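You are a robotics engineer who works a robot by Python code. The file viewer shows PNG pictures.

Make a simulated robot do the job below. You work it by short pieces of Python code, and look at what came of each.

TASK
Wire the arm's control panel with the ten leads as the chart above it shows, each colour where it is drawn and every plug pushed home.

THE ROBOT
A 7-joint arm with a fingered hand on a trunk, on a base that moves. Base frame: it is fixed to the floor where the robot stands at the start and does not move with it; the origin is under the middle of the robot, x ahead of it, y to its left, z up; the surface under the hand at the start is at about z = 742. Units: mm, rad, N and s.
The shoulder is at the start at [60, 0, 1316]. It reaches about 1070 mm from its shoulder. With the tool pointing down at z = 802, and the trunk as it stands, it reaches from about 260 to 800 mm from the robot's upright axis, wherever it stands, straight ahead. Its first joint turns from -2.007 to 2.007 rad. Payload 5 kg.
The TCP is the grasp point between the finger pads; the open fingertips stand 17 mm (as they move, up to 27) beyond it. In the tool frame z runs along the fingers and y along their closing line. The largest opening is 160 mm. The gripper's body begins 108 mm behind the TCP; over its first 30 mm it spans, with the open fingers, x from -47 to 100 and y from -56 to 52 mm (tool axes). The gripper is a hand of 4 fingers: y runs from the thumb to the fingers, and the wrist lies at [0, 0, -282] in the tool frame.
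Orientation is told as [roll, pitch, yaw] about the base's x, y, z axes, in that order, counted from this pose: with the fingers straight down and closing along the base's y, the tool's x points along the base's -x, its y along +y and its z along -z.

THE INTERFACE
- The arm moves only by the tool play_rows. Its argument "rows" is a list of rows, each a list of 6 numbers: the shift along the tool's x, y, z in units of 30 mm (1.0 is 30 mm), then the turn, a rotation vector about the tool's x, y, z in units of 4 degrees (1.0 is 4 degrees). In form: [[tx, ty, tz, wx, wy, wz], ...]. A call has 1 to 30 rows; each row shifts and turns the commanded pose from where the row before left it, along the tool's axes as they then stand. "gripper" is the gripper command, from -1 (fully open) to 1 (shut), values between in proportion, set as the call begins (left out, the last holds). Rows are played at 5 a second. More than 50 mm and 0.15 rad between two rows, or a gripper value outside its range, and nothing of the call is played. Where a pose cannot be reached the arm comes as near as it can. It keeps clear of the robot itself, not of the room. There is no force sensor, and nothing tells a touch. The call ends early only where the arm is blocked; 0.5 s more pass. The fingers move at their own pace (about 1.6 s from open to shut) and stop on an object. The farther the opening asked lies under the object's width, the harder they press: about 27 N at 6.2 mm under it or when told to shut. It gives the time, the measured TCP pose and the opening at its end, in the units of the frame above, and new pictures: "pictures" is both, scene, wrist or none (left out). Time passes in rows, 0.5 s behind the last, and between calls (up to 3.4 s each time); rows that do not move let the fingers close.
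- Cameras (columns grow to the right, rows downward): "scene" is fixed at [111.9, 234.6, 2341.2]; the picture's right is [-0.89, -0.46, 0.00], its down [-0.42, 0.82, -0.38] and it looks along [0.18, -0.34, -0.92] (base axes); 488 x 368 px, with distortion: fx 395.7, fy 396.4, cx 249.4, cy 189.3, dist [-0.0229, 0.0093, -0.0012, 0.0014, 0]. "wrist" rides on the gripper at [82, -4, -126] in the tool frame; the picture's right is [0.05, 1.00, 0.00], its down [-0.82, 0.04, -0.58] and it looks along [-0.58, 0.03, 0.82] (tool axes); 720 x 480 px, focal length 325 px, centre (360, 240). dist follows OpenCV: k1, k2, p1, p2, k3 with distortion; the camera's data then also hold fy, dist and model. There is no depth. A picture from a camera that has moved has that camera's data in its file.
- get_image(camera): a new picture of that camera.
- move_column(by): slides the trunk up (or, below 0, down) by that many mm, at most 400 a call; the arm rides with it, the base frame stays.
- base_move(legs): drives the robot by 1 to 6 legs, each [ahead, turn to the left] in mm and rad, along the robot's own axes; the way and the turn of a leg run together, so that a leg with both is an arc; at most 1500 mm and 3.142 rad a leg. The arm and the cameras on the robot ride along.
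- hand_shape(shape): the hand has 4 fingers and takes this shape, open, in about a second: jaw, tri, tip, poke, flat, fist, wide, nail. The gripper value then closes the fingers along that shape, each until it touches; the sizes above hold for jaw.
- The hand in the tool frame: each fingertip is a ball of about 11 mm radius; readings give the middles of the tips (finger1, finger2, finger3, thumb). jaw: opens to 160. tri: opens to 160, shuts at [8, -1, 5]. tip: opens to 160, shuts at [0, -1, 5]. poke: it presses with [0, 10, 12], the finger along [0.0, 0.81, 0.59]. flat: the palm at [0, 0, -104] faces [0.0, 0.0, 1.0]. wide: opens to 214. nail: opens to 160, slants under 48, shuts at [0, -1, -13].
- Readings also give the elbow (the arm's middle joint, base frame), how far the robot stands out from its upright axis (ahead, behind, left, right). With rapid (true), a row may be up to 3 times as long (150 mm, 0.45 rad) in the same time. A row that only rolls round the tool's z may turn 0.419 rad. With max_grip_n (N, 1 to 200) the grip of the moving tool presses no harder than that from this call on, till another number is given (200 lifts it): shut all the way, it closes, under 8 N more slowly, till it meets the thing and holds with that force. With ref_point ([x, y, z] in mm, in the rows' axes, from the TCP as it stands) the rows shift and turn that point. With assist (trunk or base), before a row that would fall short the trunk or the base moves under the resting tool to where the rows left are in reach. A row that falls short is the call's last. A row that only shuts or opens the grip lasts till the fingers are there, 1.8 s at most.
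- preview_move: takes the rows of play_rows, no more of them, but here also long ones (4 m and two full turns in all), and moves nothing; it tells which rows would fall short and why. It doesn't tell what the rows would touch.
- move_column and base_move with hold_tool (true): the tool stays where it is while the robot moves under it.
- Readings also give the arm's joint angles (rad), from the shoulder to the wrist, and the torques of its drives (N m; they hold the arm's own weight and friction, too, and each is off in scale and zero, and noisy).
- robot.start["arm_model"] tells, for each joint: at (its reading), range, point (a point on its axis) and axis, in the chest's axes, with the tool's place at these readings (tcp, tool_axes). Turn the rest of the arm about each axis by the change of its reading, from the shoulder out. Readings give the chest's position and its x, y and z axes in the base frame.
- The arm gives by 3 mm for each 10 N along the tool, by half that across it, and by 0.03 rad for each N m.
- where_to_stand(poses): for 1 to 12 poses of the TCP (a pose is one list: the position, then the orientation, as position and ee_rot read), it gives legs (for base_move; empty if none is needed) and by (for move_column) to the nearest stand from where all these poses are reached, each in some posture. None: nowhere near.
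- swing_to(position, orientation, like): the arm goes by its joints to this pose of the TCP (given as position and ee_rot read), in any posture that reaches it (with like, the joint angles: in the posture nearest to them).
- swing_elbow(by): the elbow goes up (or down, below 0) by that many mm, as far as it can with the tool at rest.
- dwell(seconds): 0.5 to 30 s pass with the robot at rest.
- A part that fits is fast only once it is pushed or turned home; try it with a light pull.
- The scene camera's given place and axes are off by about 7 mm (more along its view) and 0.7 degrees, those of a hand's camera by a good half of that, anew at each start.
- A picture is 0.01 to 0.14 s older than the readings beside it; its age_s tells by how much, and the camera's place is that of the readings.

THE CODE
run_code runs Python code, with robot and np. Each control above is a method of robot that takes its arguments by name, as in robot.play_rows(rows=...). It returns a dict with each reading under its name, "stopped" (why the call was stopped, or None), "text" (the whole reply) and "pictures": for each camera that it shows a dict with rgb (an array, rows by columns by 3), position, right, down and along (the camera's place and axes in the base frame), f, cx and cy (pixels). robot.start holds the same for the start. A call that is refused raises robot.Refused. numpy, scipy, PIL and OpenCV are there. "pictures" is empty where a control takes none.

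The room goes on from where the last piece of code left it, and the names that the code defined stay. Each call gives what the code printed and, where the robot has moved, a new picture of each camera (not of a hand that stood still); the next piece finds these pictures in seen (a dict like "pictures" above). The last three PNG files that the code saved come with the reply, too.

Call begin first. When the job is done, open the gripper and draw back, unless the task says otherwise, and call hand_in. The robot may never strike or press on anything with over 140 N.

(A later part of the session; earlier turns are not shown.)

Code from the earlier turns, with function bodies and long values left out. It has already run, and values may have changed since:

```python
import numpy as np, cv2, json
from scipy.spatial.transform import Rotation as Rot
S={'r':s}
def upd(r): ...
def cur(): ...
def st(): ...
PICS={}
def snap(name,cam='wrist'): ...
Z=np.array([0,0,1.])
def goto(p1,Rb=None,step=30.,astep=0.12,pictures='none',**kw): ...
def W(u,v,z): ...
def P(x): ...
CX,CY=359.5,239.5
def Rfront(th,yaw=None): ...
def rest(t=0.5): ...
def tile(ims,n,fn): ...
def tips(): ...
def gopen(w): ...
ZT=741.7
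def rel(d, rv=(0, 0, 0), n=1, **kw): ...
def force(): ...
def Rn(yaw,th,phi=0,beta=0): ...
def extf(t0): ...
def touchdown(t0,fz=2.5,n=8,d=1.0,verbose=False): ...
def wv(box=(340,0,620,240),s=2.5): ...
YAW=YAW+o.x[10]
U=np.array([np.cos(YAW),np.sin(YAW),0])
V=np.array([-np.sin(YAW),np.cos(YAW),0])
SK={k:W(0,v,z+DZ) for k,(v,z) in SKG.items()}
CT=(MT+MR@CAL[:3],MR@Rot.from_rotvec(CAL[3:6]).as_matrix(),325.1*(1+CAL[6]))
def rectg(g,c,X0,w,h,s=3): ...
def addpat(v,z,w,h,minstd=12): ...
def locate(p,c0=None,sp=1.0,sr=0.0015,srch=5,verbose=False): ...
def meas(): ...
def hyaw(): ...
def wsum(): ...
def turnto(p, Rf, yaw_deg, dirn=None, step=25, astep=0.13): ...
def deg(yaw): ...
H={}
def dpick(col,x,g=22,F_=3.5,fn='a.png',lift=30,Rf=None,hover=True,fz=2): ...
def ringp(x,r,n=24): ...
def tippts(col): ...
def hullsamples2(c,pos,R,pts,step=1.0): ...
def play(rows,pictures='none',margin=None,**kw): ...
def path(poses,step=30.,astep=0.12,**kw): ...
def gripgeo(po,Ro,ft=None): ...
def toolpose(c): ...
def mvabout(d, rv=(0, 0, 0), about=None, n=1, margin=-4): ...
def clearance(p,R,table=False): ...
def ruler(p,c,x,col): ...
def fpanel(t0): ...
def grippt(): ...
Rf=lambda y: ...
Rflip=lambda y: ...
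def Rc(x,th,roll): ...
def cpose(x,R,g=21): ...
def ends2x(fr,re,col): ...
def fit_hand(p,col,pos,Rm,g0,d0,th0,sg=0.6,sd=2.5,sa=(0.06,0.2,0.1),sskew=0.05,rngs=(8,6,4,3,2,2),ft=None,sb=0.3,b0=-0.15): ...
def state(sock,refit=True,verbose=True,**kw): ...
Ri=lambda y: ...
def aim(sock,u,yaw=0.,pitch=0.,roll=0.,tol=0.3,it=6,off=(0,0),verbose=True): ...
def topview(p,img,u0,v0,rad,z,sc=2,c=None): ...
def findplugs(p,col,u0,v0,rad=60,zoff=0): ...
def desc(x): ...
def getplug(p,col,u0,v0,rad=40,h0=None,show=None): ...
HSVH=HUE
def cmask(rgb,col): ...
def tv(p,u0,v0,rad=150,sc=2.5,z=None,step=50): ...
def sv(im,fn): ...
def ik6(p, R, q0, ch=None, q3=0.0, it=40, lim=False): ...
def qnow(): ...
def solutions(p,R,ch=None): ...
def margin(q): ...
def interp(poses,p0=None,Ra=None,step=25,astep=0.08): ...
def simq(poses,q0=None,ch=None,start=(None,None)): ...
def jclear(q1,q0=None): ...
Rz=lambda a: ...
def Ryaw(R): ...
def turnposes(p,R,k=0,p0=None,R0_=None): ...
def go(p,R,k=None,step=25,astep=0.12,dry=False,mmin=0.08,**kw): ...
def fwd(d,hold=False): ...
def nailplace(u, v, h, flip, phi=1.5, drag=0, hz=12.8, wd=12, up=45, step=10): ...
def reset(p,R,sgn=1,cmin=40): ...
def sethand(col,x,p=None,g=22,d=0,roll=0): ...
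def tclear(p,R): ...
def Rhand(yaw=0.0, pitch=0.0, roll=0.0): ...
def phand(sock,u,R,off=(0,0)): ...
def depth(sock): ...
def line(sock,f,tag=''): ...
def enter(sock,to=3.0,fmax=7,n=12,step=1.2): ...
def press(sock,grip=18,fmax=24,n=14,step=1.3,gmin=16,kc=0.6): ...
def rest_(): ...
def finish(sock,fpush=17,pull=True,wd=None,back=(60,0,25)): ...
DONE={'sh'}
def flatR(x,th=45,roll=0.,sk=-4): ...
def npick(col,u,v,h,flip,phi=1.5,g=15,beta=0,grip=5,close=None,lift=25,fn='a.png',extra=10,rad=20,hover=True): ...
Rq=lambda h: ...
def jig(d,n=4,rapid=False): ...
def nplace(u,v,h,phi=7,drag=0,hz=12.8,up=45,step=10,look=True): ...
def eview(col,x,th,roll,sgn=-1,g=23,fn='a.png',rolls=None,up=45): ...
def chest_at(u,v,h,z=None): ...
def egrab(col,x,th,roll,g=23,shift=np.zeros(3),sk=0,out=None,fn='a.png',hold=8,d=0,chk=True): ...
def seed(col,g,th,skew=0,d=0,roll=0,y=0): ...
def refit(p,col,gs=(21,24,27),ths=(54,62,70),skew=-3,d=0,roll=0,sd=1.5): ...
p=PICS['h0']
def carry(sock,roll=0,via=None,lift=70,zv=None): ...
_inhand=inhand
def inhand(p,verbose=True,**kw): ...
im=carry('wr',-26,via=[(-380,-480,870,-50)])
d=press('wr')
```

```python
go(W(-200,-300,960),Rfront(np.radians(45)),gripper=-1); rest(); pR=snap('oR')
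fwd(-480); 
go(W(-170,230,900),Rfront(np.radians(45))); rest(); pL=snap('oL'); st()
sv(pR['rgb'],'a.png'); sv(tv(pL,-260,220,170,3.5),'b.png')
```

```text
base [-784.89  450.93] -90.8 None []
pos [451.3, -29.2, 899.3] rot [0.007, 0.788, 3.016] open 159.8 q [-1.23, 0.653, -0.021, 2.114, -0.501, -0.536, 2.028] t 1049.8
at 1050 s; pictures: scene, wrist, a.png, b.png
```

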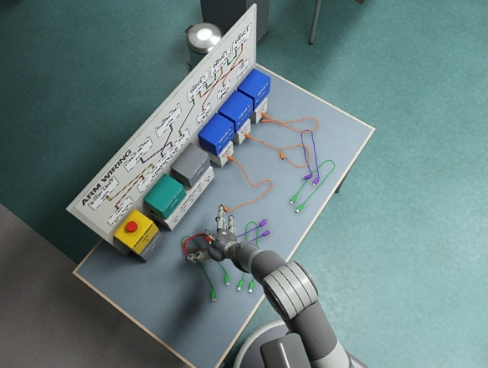

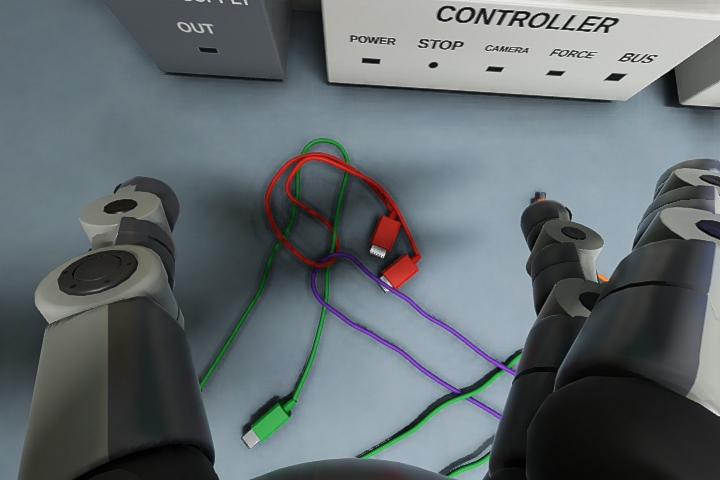

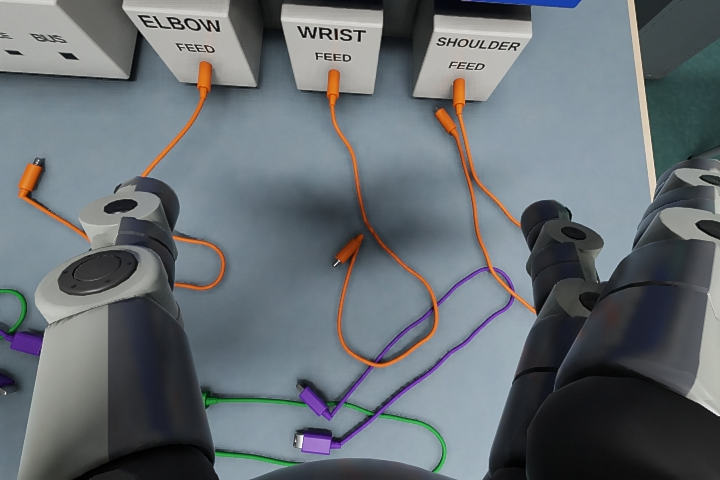

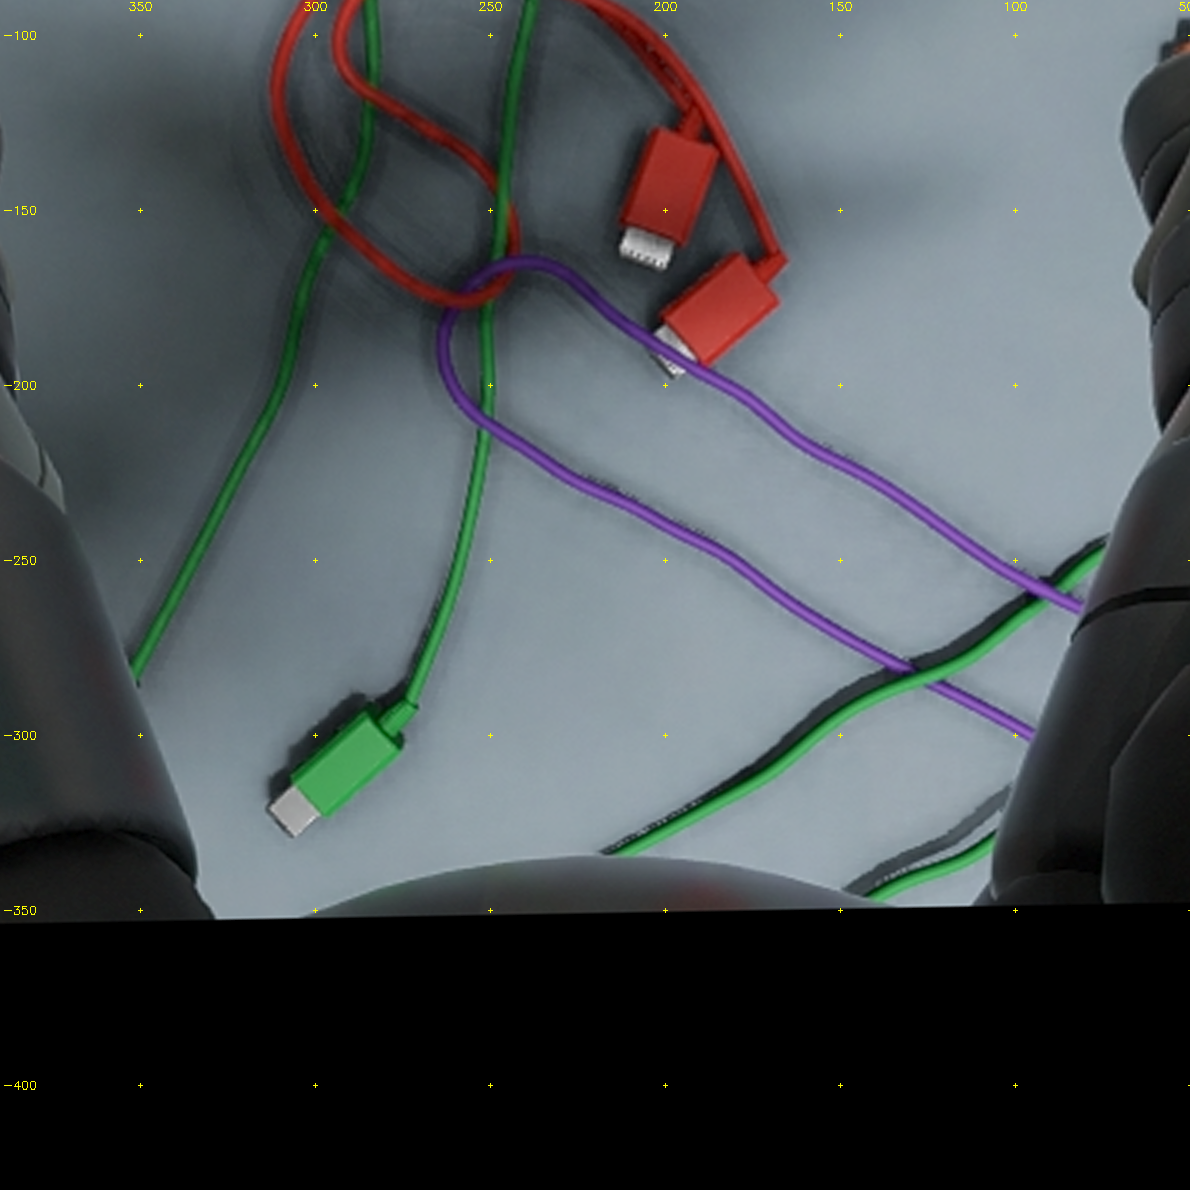

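```python
print([(desc(x),round(s,2)) for x,s in findplugs(pL,'red',-160,195,50)])
def slide(c,to,top,camdir,fz=3.0,phi=8,step=4,up=70):
    # press on a plug's top with the thumb and slide it
    R=Rn(YAW+np.radians(camdir)+np.pi,0,np.radians(phi)); play([[0]*6],gripper=gopen(12)); play([[0]*6])
    th=np.array(S['r']['fingertips'][3]); pp=lambda q,h:W(q[0],q[1],ZT+top+13+h)-R@th
    go(pp(c,60),R); goto(pp(c,10),R,12); rest(); t0=force()[1]; goto(pp(c,3),R,3)
    ok=touchdown(t0,fz=fz,n=9); print('down',ok,(tips()[:,2]-ZT).round(1),extf(t0).round(1)); i1=wv((200,100,520,320),2.5)
    last=np.array(c,float)
    for q in to:
        d=np.array(q)-last; last=np.array(q,float); rel(d[0]*U+d[1]*V,n=int(np.linalg.norm(d)/step)+1)
    print(extf(t0).round(1)); i2=wv((200,100,520,320),2.5); rel(Z*up,n=5); rest(); tile([i1,i2],2,'a.png'); return snap('sl')
goto(W(-250,200,980),cur()[1],gripper=gopen(12))
reset(W(-250,200,980),Rn(YAW+np.radians(-90),0,np.radians(8)),1)
p=slide((-177,184),[(-178,150),(-180,115)],10.5,90)
sv(tv(p,-170,150,110,4,step=20),'b.png')
```

```text
[('(-188.1,195.1) h135.0', 1.21), ('(-156.9,204.0) h160.0', 1.15)]
to [-1.22  0.48  0.    1.82 -0.14  0.83 -0.64] clear (np.float64(121.0), array([-254.,  115.,  969.]), array([-241.,  200.,  981.]))
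pos [366.6, -49.9, 979.3] rot [0.137, -0.004, -1.701] open 12.0 q [-1.169, 0.48, 0.056, 1.819, -0.185, 0.831, -0.609] t 1056.0
down True [66.7 31.1 66.9 27.8] [-2.5  1.3  5.7]
[-0.3 -0.1 -1.5]
at 1067 s; pictures: scene, wrist, a.png, b.png
```

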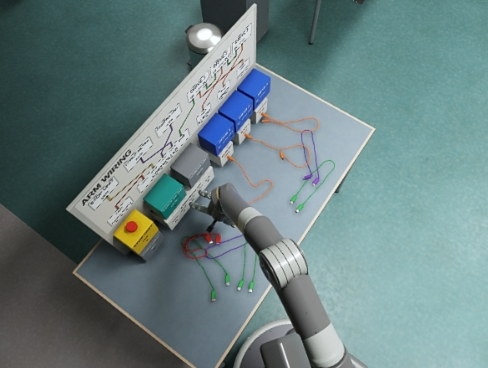

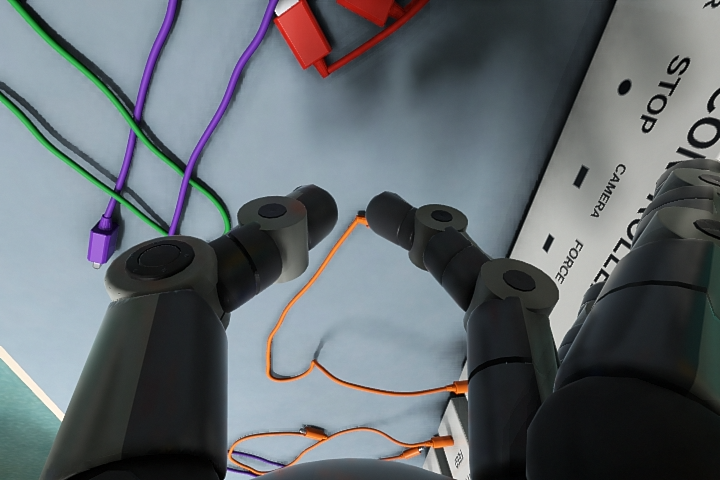

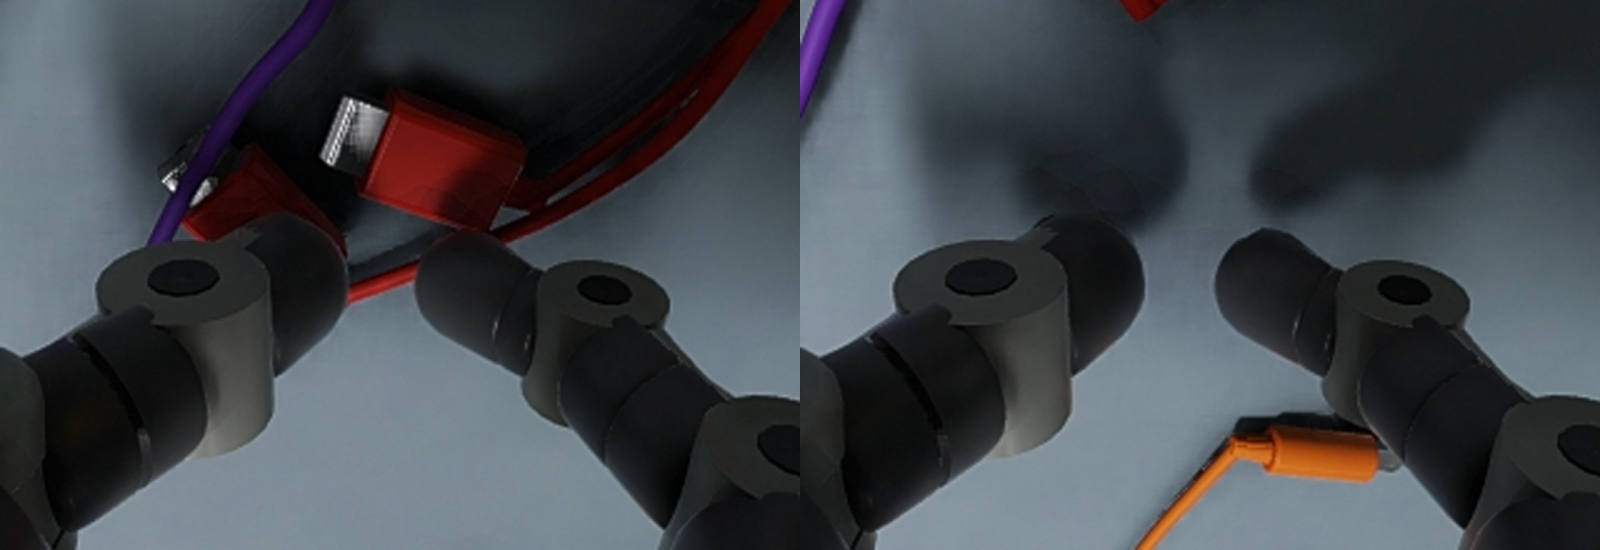

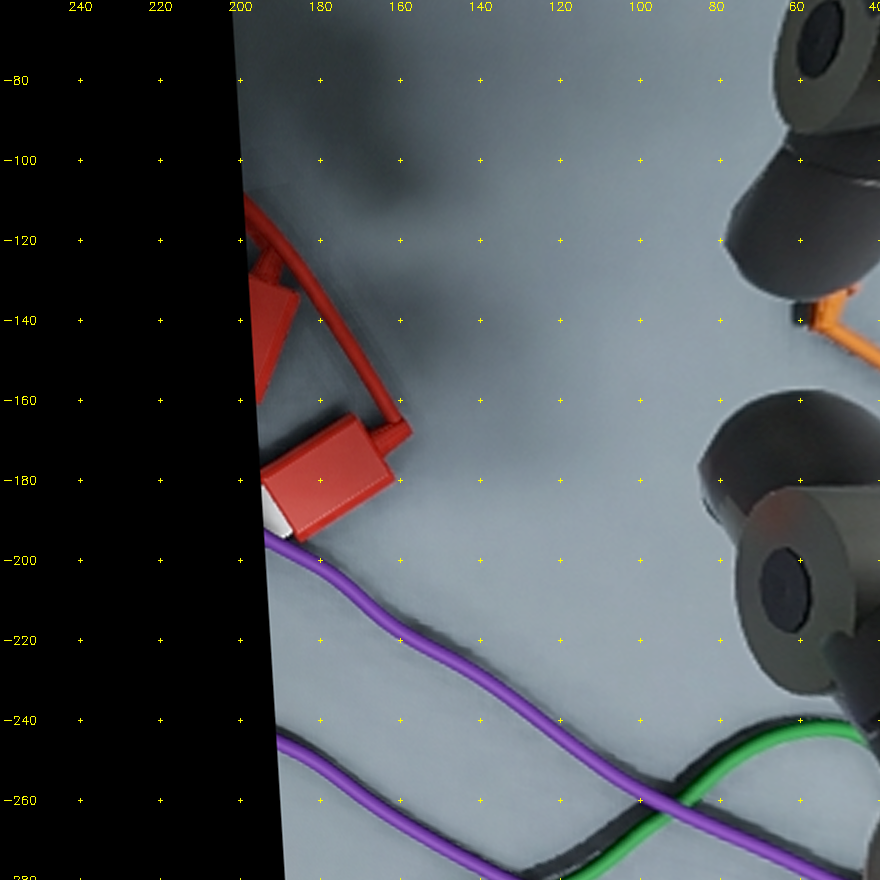

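```python
play([[0]*6],gripper=-1)
go(W(-300,60,880),Rn(YAW+np.radians(180),np.radians(-0),0)); go(W(-270,30,860),Rfront(np.radians(15))); rest(); p=snap('o'); st()
sv(tv(p,-310,30,130,4,step=20),'a.png'); print([(desc(x),round(s,2)) for x,s in findplugs(p,'purple',-310,10,70)])
```

```text
pos [325.6, -215.8, 860.4] rot [-0.004, 0.262, 3.013] open 158.3 q [-1.031, 0.782, -0.18, 1.695, 0.428, 0.627, 0.248] t 1074.0
[('(-335.2,30.1) h-115.0', 1.22), ('(-294.9,1.7) h-105.0', 0.76)]
at 1074 s; pictures: scene, wrist, a.png
```

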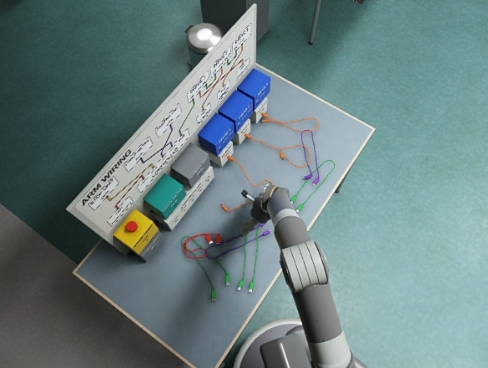

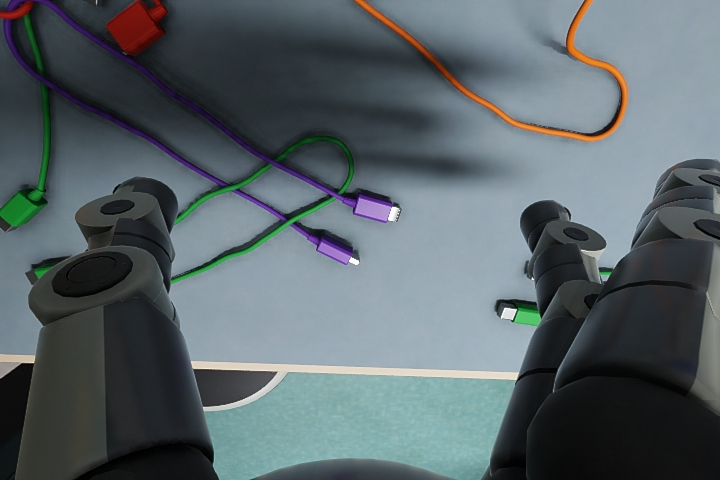

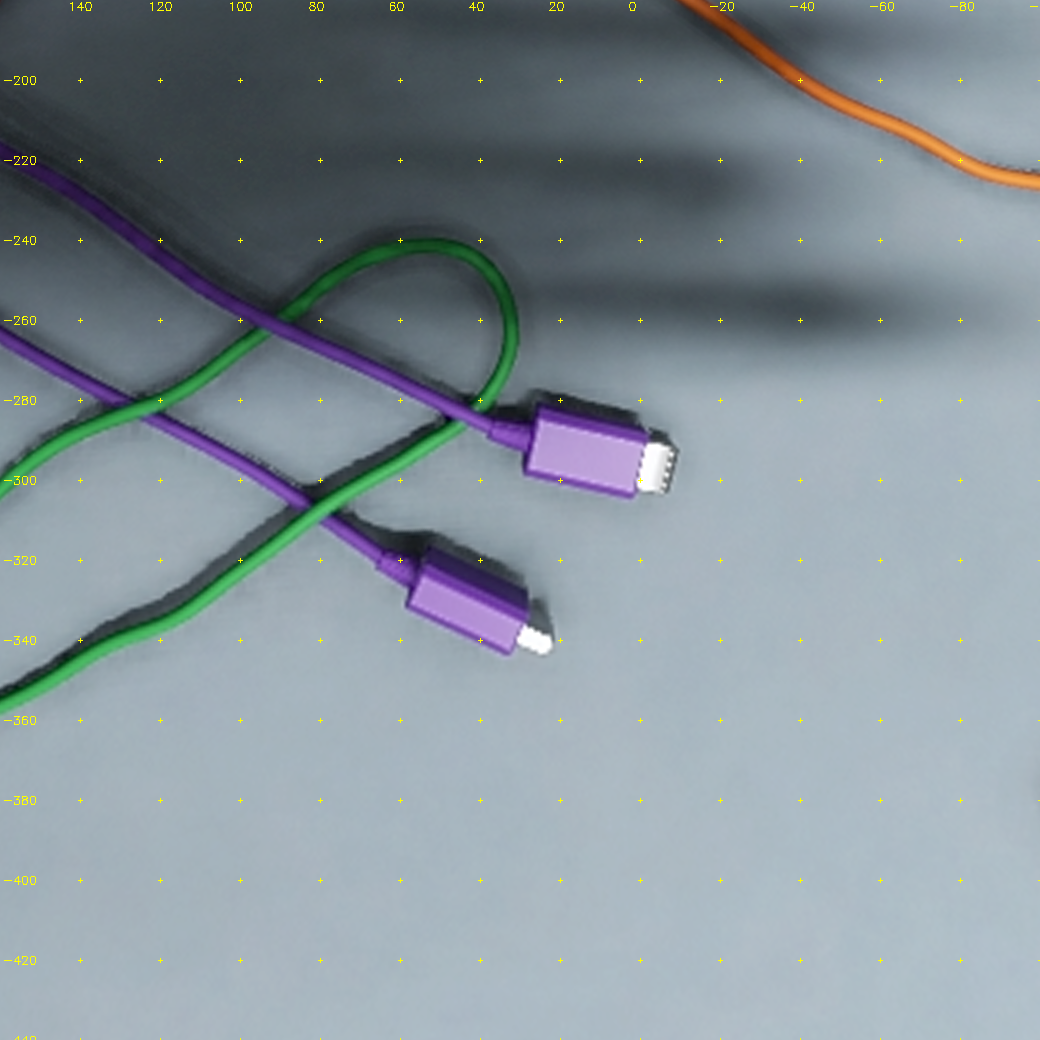

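```python
SMIN={'red':.3,'orange':.33,'yellow':.3,'green':.2,'purple':.19}
def cmask(rgb,col):
    h=cv2.cvtColor(cv2.GaussianBlur(rgb,(0,0),0.6).astype(np.float32)/255,cv2.COLOR_RGB2HSV)
    d=np.abs((h[...,0]-HSVH[col][0]+180)%360-180)
    return ((d<HSVH[col][1])&(h[...,1]>SMIN[col])&(h[...,2]>0.1)).astype(np.float32)
x=getplug(p,'purple',-295,1,15)
play([[0]*6],gripper=gopen(27))
x=npick('purple',*P(x[:3])[:2],deg(x[3]),True,phi=2.5,g=13,beta=16,grip=6)
```

```text
plug purple P [-295.9     0.57  746.7 ] yaw -103.1 pitch,roll [-0.01 -0.01] bias -0.74 n 63 med 0.08
posture differs [-1.43  1.09 -0.77  1.45  0.5   1.14  1.65] {'q': array([-0.96,  0.92, -0.02,  1.46, -0.26,  0.93,  2.21]), 'margin': np.float64(0.79), 'q6min': np.float64(0.57), 'err': np.float64(0.001)}
plug purple P [-296.04    3.9   746.7 ] yaw -103.4 pitch,roll [-0.   -0.01] bias -0.27 n 79 med 0.06
plug purple P [-296.42    2.62  746.7 ] yaw -103.6 pitch,roll [-0.01 -0.01] bias -0.07 n 90 med 0.22
down False [21.1 13.6 21.4 13.1] [0.4 1.  4.4]
held 12.4 [[30.3, 94.8, 4.3], [-1.0, 16.0, -11.4], [-29.6, 98.4, 3.9], [0.4, -20.6, -14.4]]
at 1095 s; pictures: scene, wrist, a.png
```

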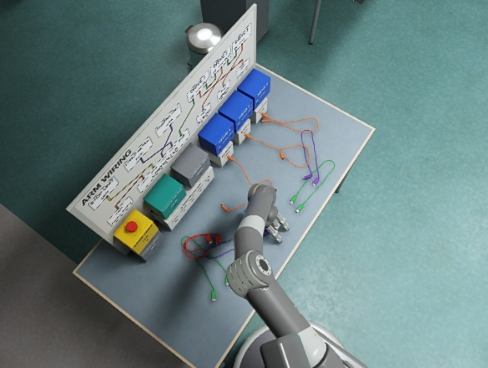

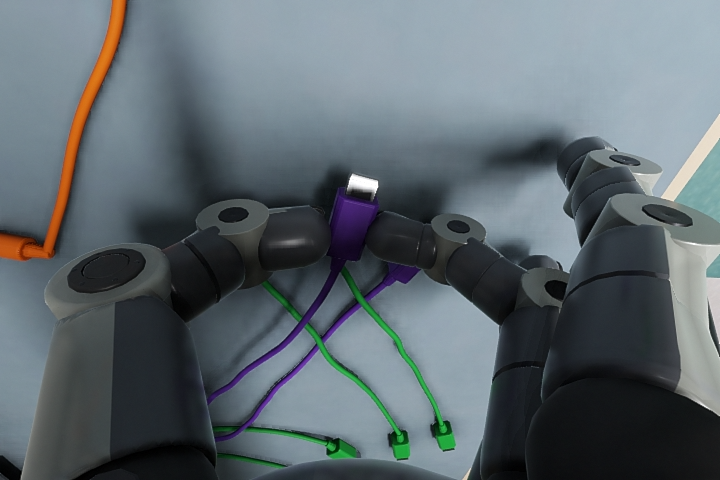

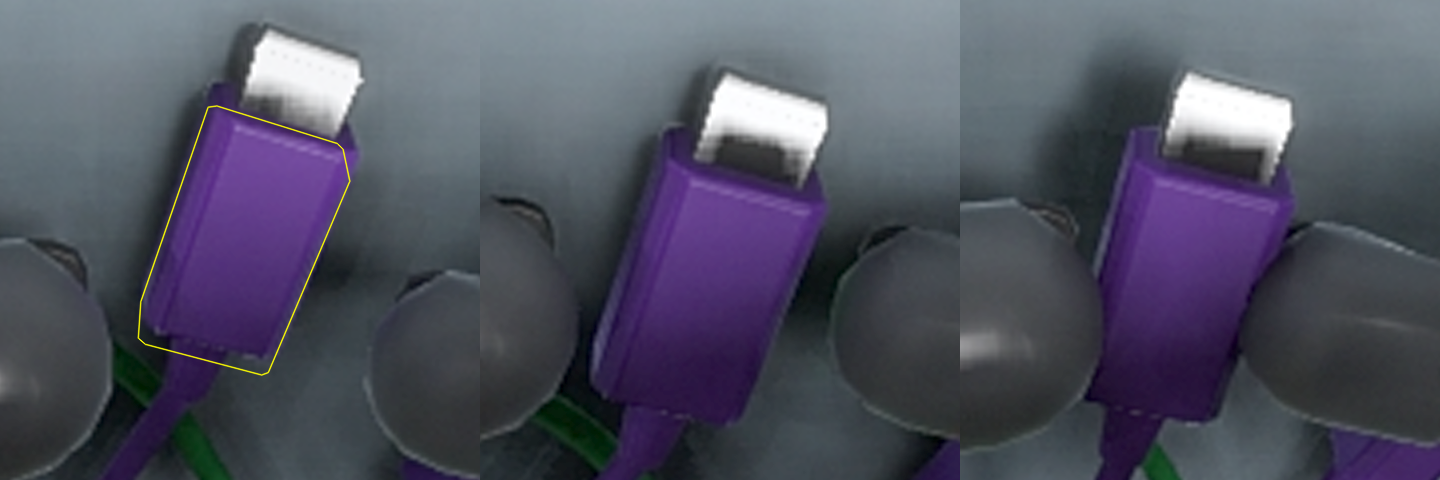

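```python
ims=[]
Rc_=lambda cd:Rn(YAW+np.radians(cd+180),0,np.radians(2))     # upright hand, camera toward cd
for pt,cd in [((-285,20,850),-80),((-260,90,980),-60),((-245,150,1100),-30)]:
    go(W(*pt),Rc_(cd),step=12); 
ims.append(wv((150,0,570,420),1.5)); jig(Z*30,3)
for z in (1170,1240,1300):
    goto(W(-245,170,z),Rc_(-30),12); jig(Z*35,4); rest(); ims.append(wv((150,0,570,420),1.5))
tile(ims,2,'a.png'); st()
```

```text
pos [371.6, -79.1, 1301.0] rot [0.032, -0.003, 2.491] open 9.7 q [-1.576, 0.504, -0.642, 1.009, -0.464, 2.121, 0.81] t 1118.6
at 1119 s; pictures: scene, wrist, a.png
```

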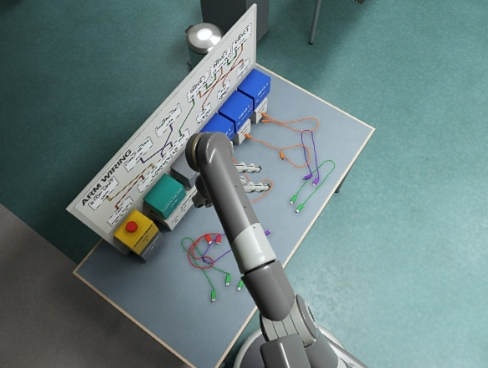

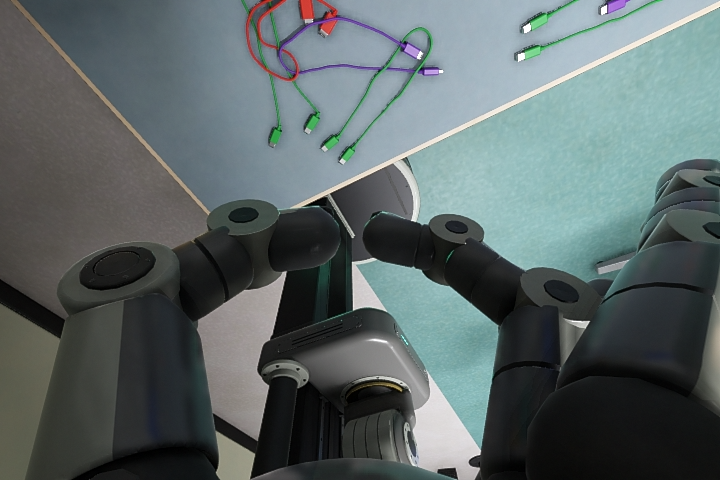

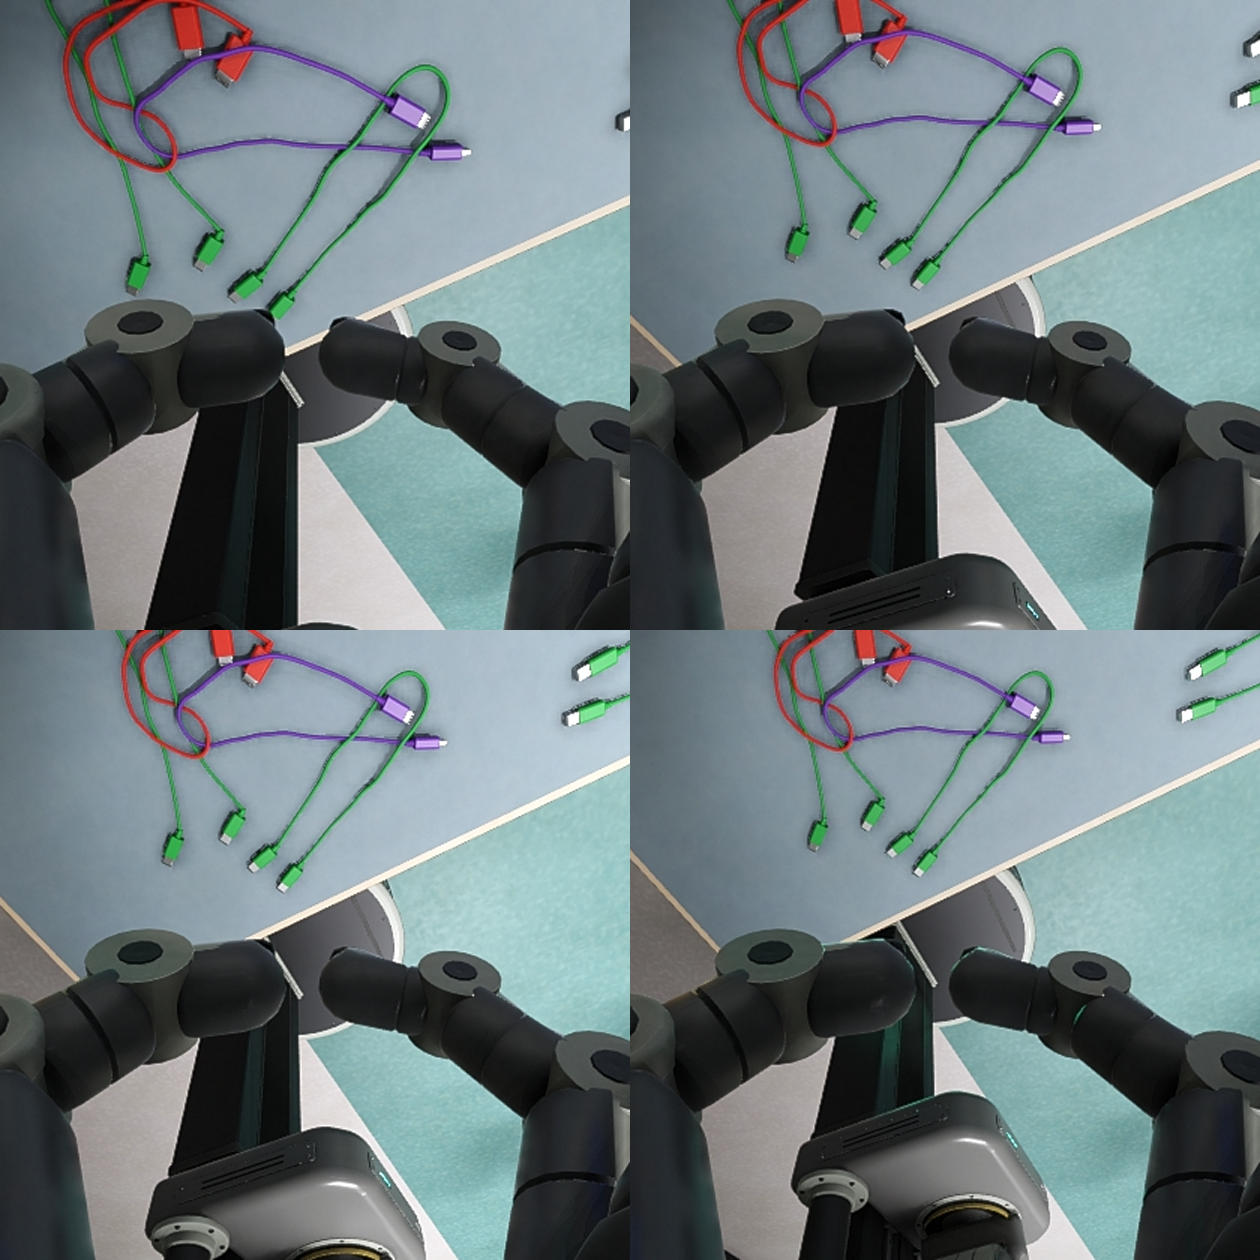

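```python
def look(u,v,z=860,th=15,rad=130,sc=4,fn='a.png',cd=0,du=0):
    R=Rfront(np.radians(th),YAW+np.radians(cd)); a=np.cos(np.radians(cd))*U+np.sin(np.radians(cd))*V
    # put the point under the picture's row 170
    cpos=R@CT[0]; d=R@CT[1]@np.array([0,(200-CY)/CT[2],1.]); hit=cpos+d*((ZT-z-cpos[2])/d[2])
    go(W(u,v,z)-hit*[1,1,0],R,gripper=-1); rest(); p=snap('o')
    if fn: sv(tv(p,u,v,rad,sc,step=20),fn)
    return p
play([[0]*6],gripper=-1)
p=look(-250,160,880,25,150,3.5); st()
for col in ('purple','red','green'): print([(desc(x),round(s,2)) for x,s in findplugs(p,col,-260,170,150)])
```

```text
pos [362.0, -86.6, 880.8] rot [-0.001, 0.431, 3.007] open 159.9 q [-1.038, 0.607, 0.051, 2.033, 0.927, 0.246, 0.058] t 1124.6
[('(-293.0,52.8) h-140.0', 1.23), ('(-337.7,26.6) h-115.0', 1.08)]
[('(-157.9,204.0) h160.0', 1.12), ('(-186.7,188.9) h120.0', 1.01)]
[('(-317.2,302.4) h120.0', 1.2), ('(-365.9,290.3) h105.0', 1.11), ('(-382.3,231.5) h-50.0', 0.84)]
at 1125 s; pictures: scene, wrist, a.png
```

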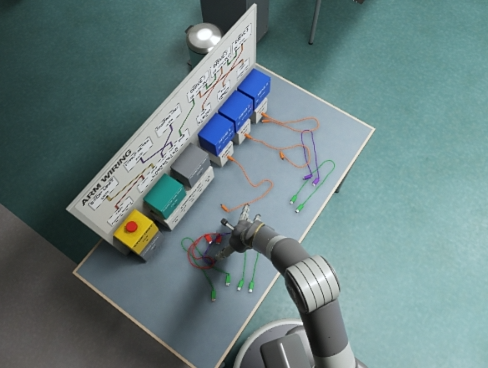

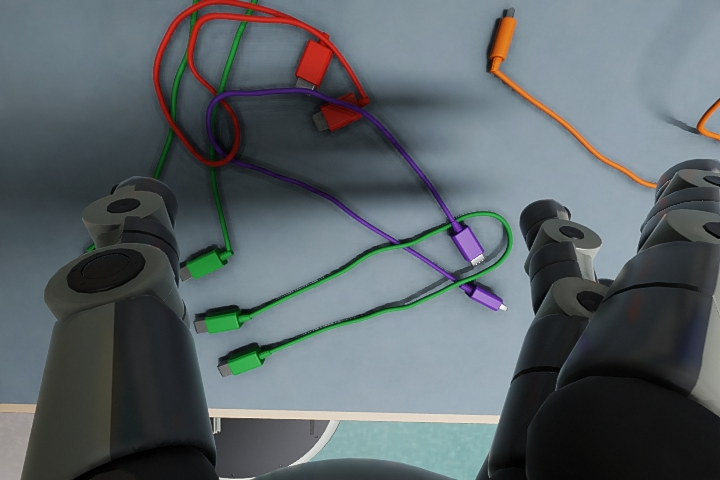

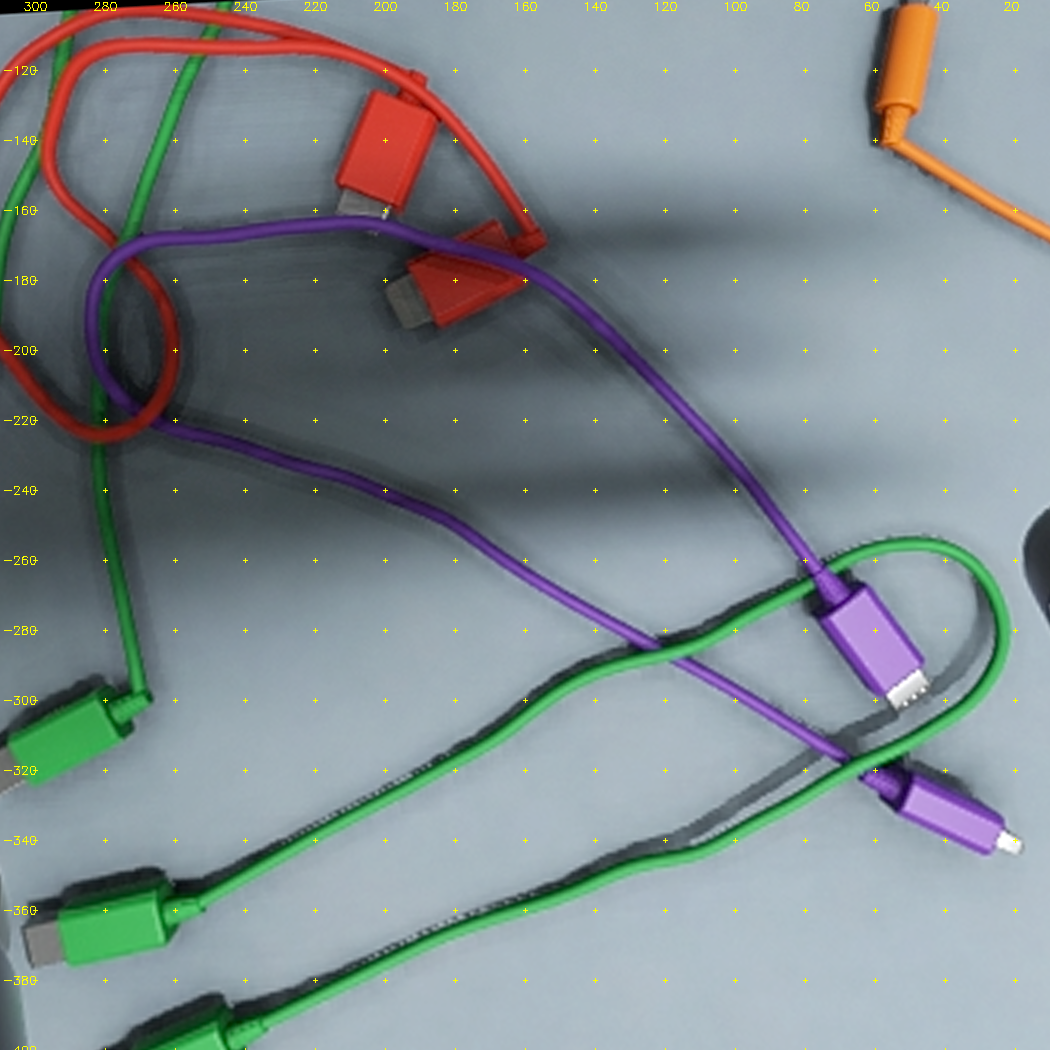

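```python
x=getplug(p,'purple',-293,53,12,h0=-140)
play([[0]*6],gripper=gopen(27))
x=npick('purple',*P(x[:3])[:2],deg(x[3]),False,phi=2.5,g=15,grip=6,close=0,lift=30)
```

```text
plug purple P [-292.91   53.95  746.7 ] yaw -143.2 pitch,roll [-0.  0.] bias -0.41 n 53 med 0.05
plug purple P [-295.29   53.47  746.7 ] yaw -142.9 pitch,roll [ 0.   -0.01] bias 0.4 n 88 med 0.07
plug purple P [-295.     54.13  746.7 ] yaw -142.8 pitch,roll [ 0.02 -0.03] bias 0.36 n 109 med 0.14
down True [22.  13.8 18.3 13.9] [-1.6  0.8  2.9]
held 10.5 [[30.3, 94.8, 4.0], [0.0, 14.9, -11.8], [-31.0, 104.9, 0.0], [0.3, -20.6, -14.2]]
at 1138 s; pictures: scene, wrist, a.png
```

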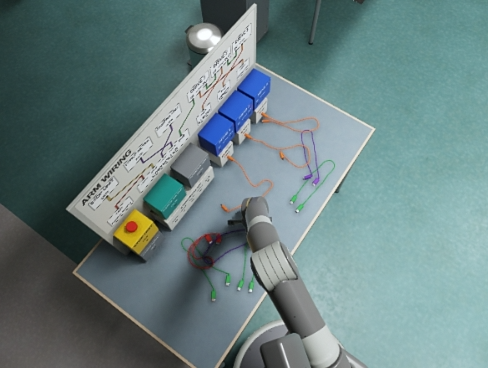

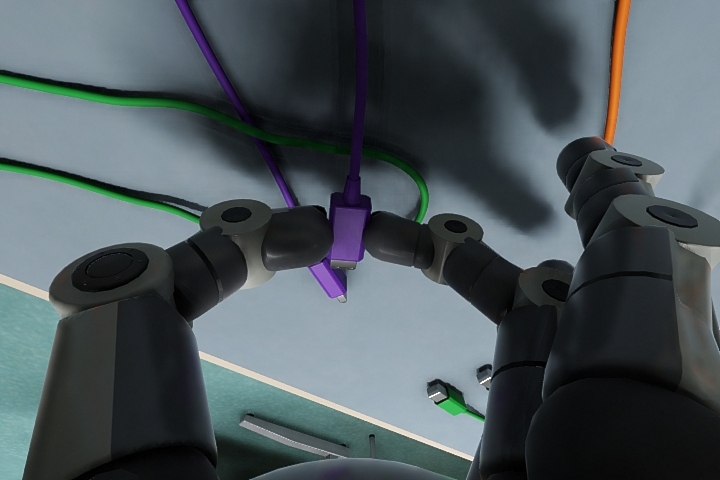

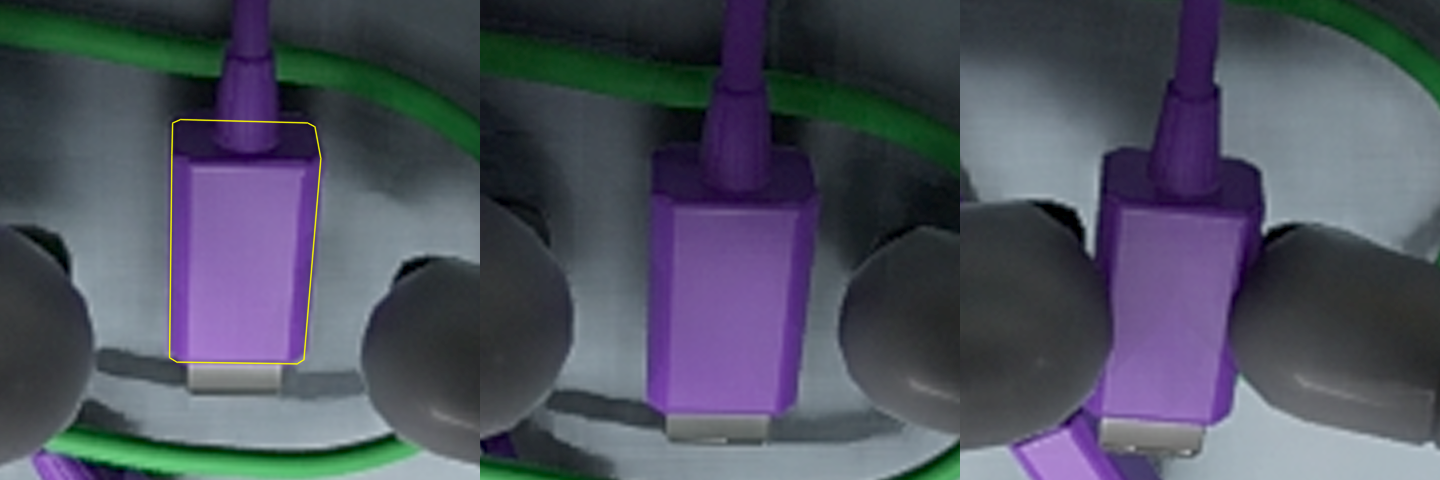

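```python
ims=[]; R=cur()[1]
def held(tag=''): o=S['r']['opening']; print(tag,'opening',o,'z',round(cur()[0][2])); return o>3.5
for pt in [(-275,90,880),(-255,150,1000),(-245,190,1100),(-245,200,1170),(-245,200,1240),(-245,200,1300)]:
    goto(W(*pt),R,18)
    if pt[2]>1050: jig(Z*25,3)
    ims.append(wv((150,0,570,300),1.5))
    if not held(): break
tile(ims,3,'a.png')
```

```text
opening 10.5 z 878
 opening 10.4 z 1002
 opening 9.2 z 1099
 opening 9.2 z 1170
 opening 9.2 z 1239
 opening 9.2 z 1302
at 1155 s; pictures: scene, wrist, a.png
```

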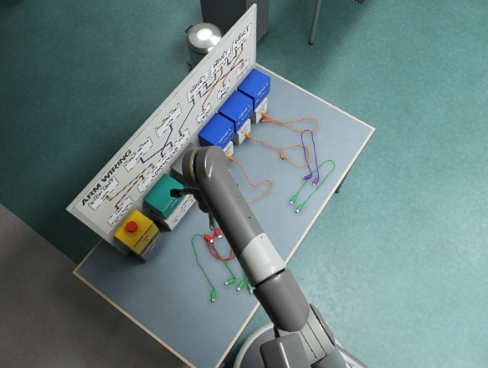

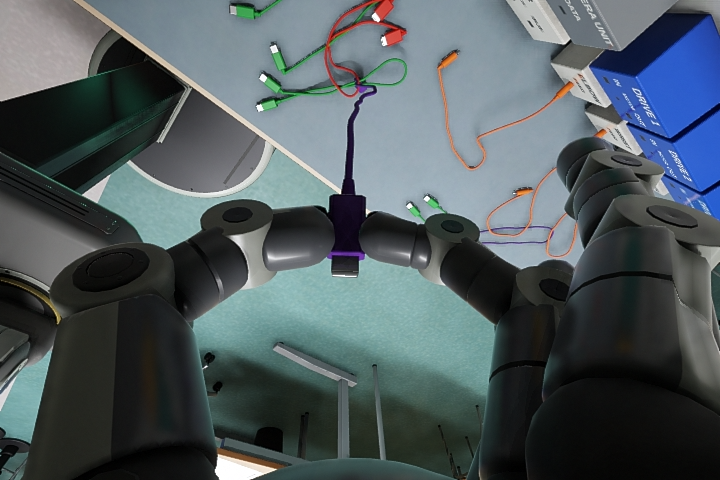

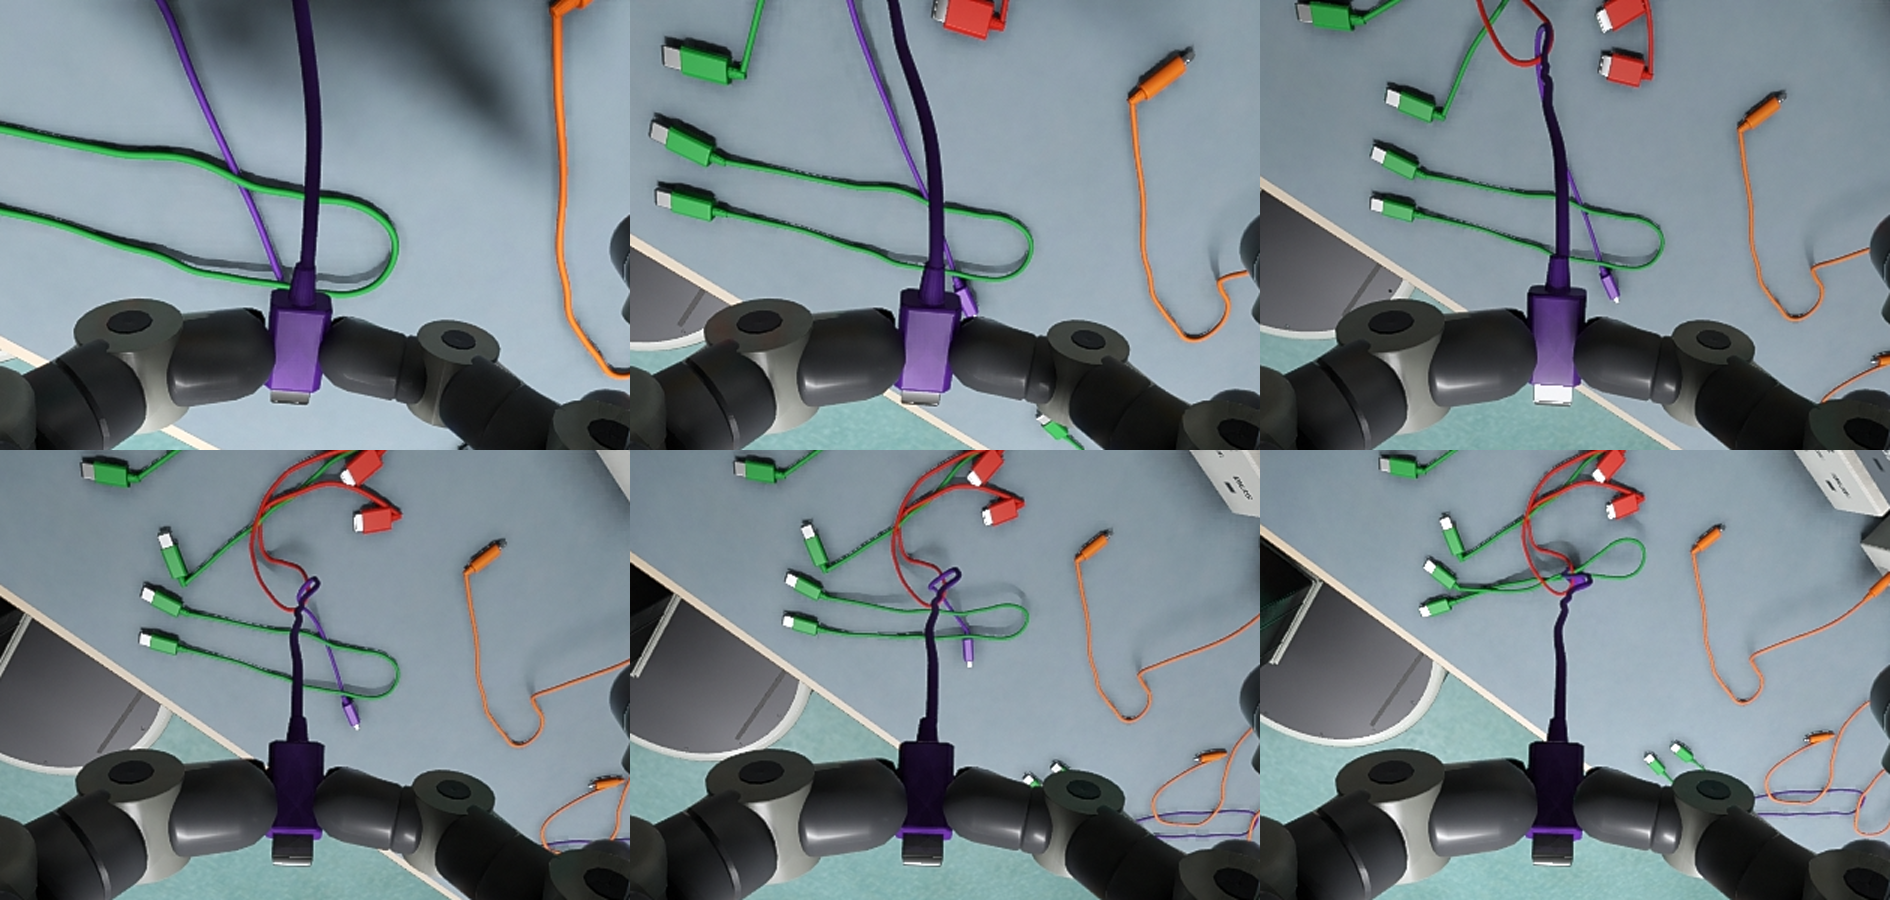

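```python
ims=[]
for i in range(4):
    upd(robot.move_column(by=35)); jig(Z*40,3); ims.append(wv((230,0,470,160),3.75))
    if not held(): break
tile(ims,2,'a.png')
```

```text
opening 9.2 z 1336
 opening 9.2 z 1372
 opening 9.2 z 1406
 opening 8.2 z 1442
at 1168 s; pictures: scene, wrist, a.png
```

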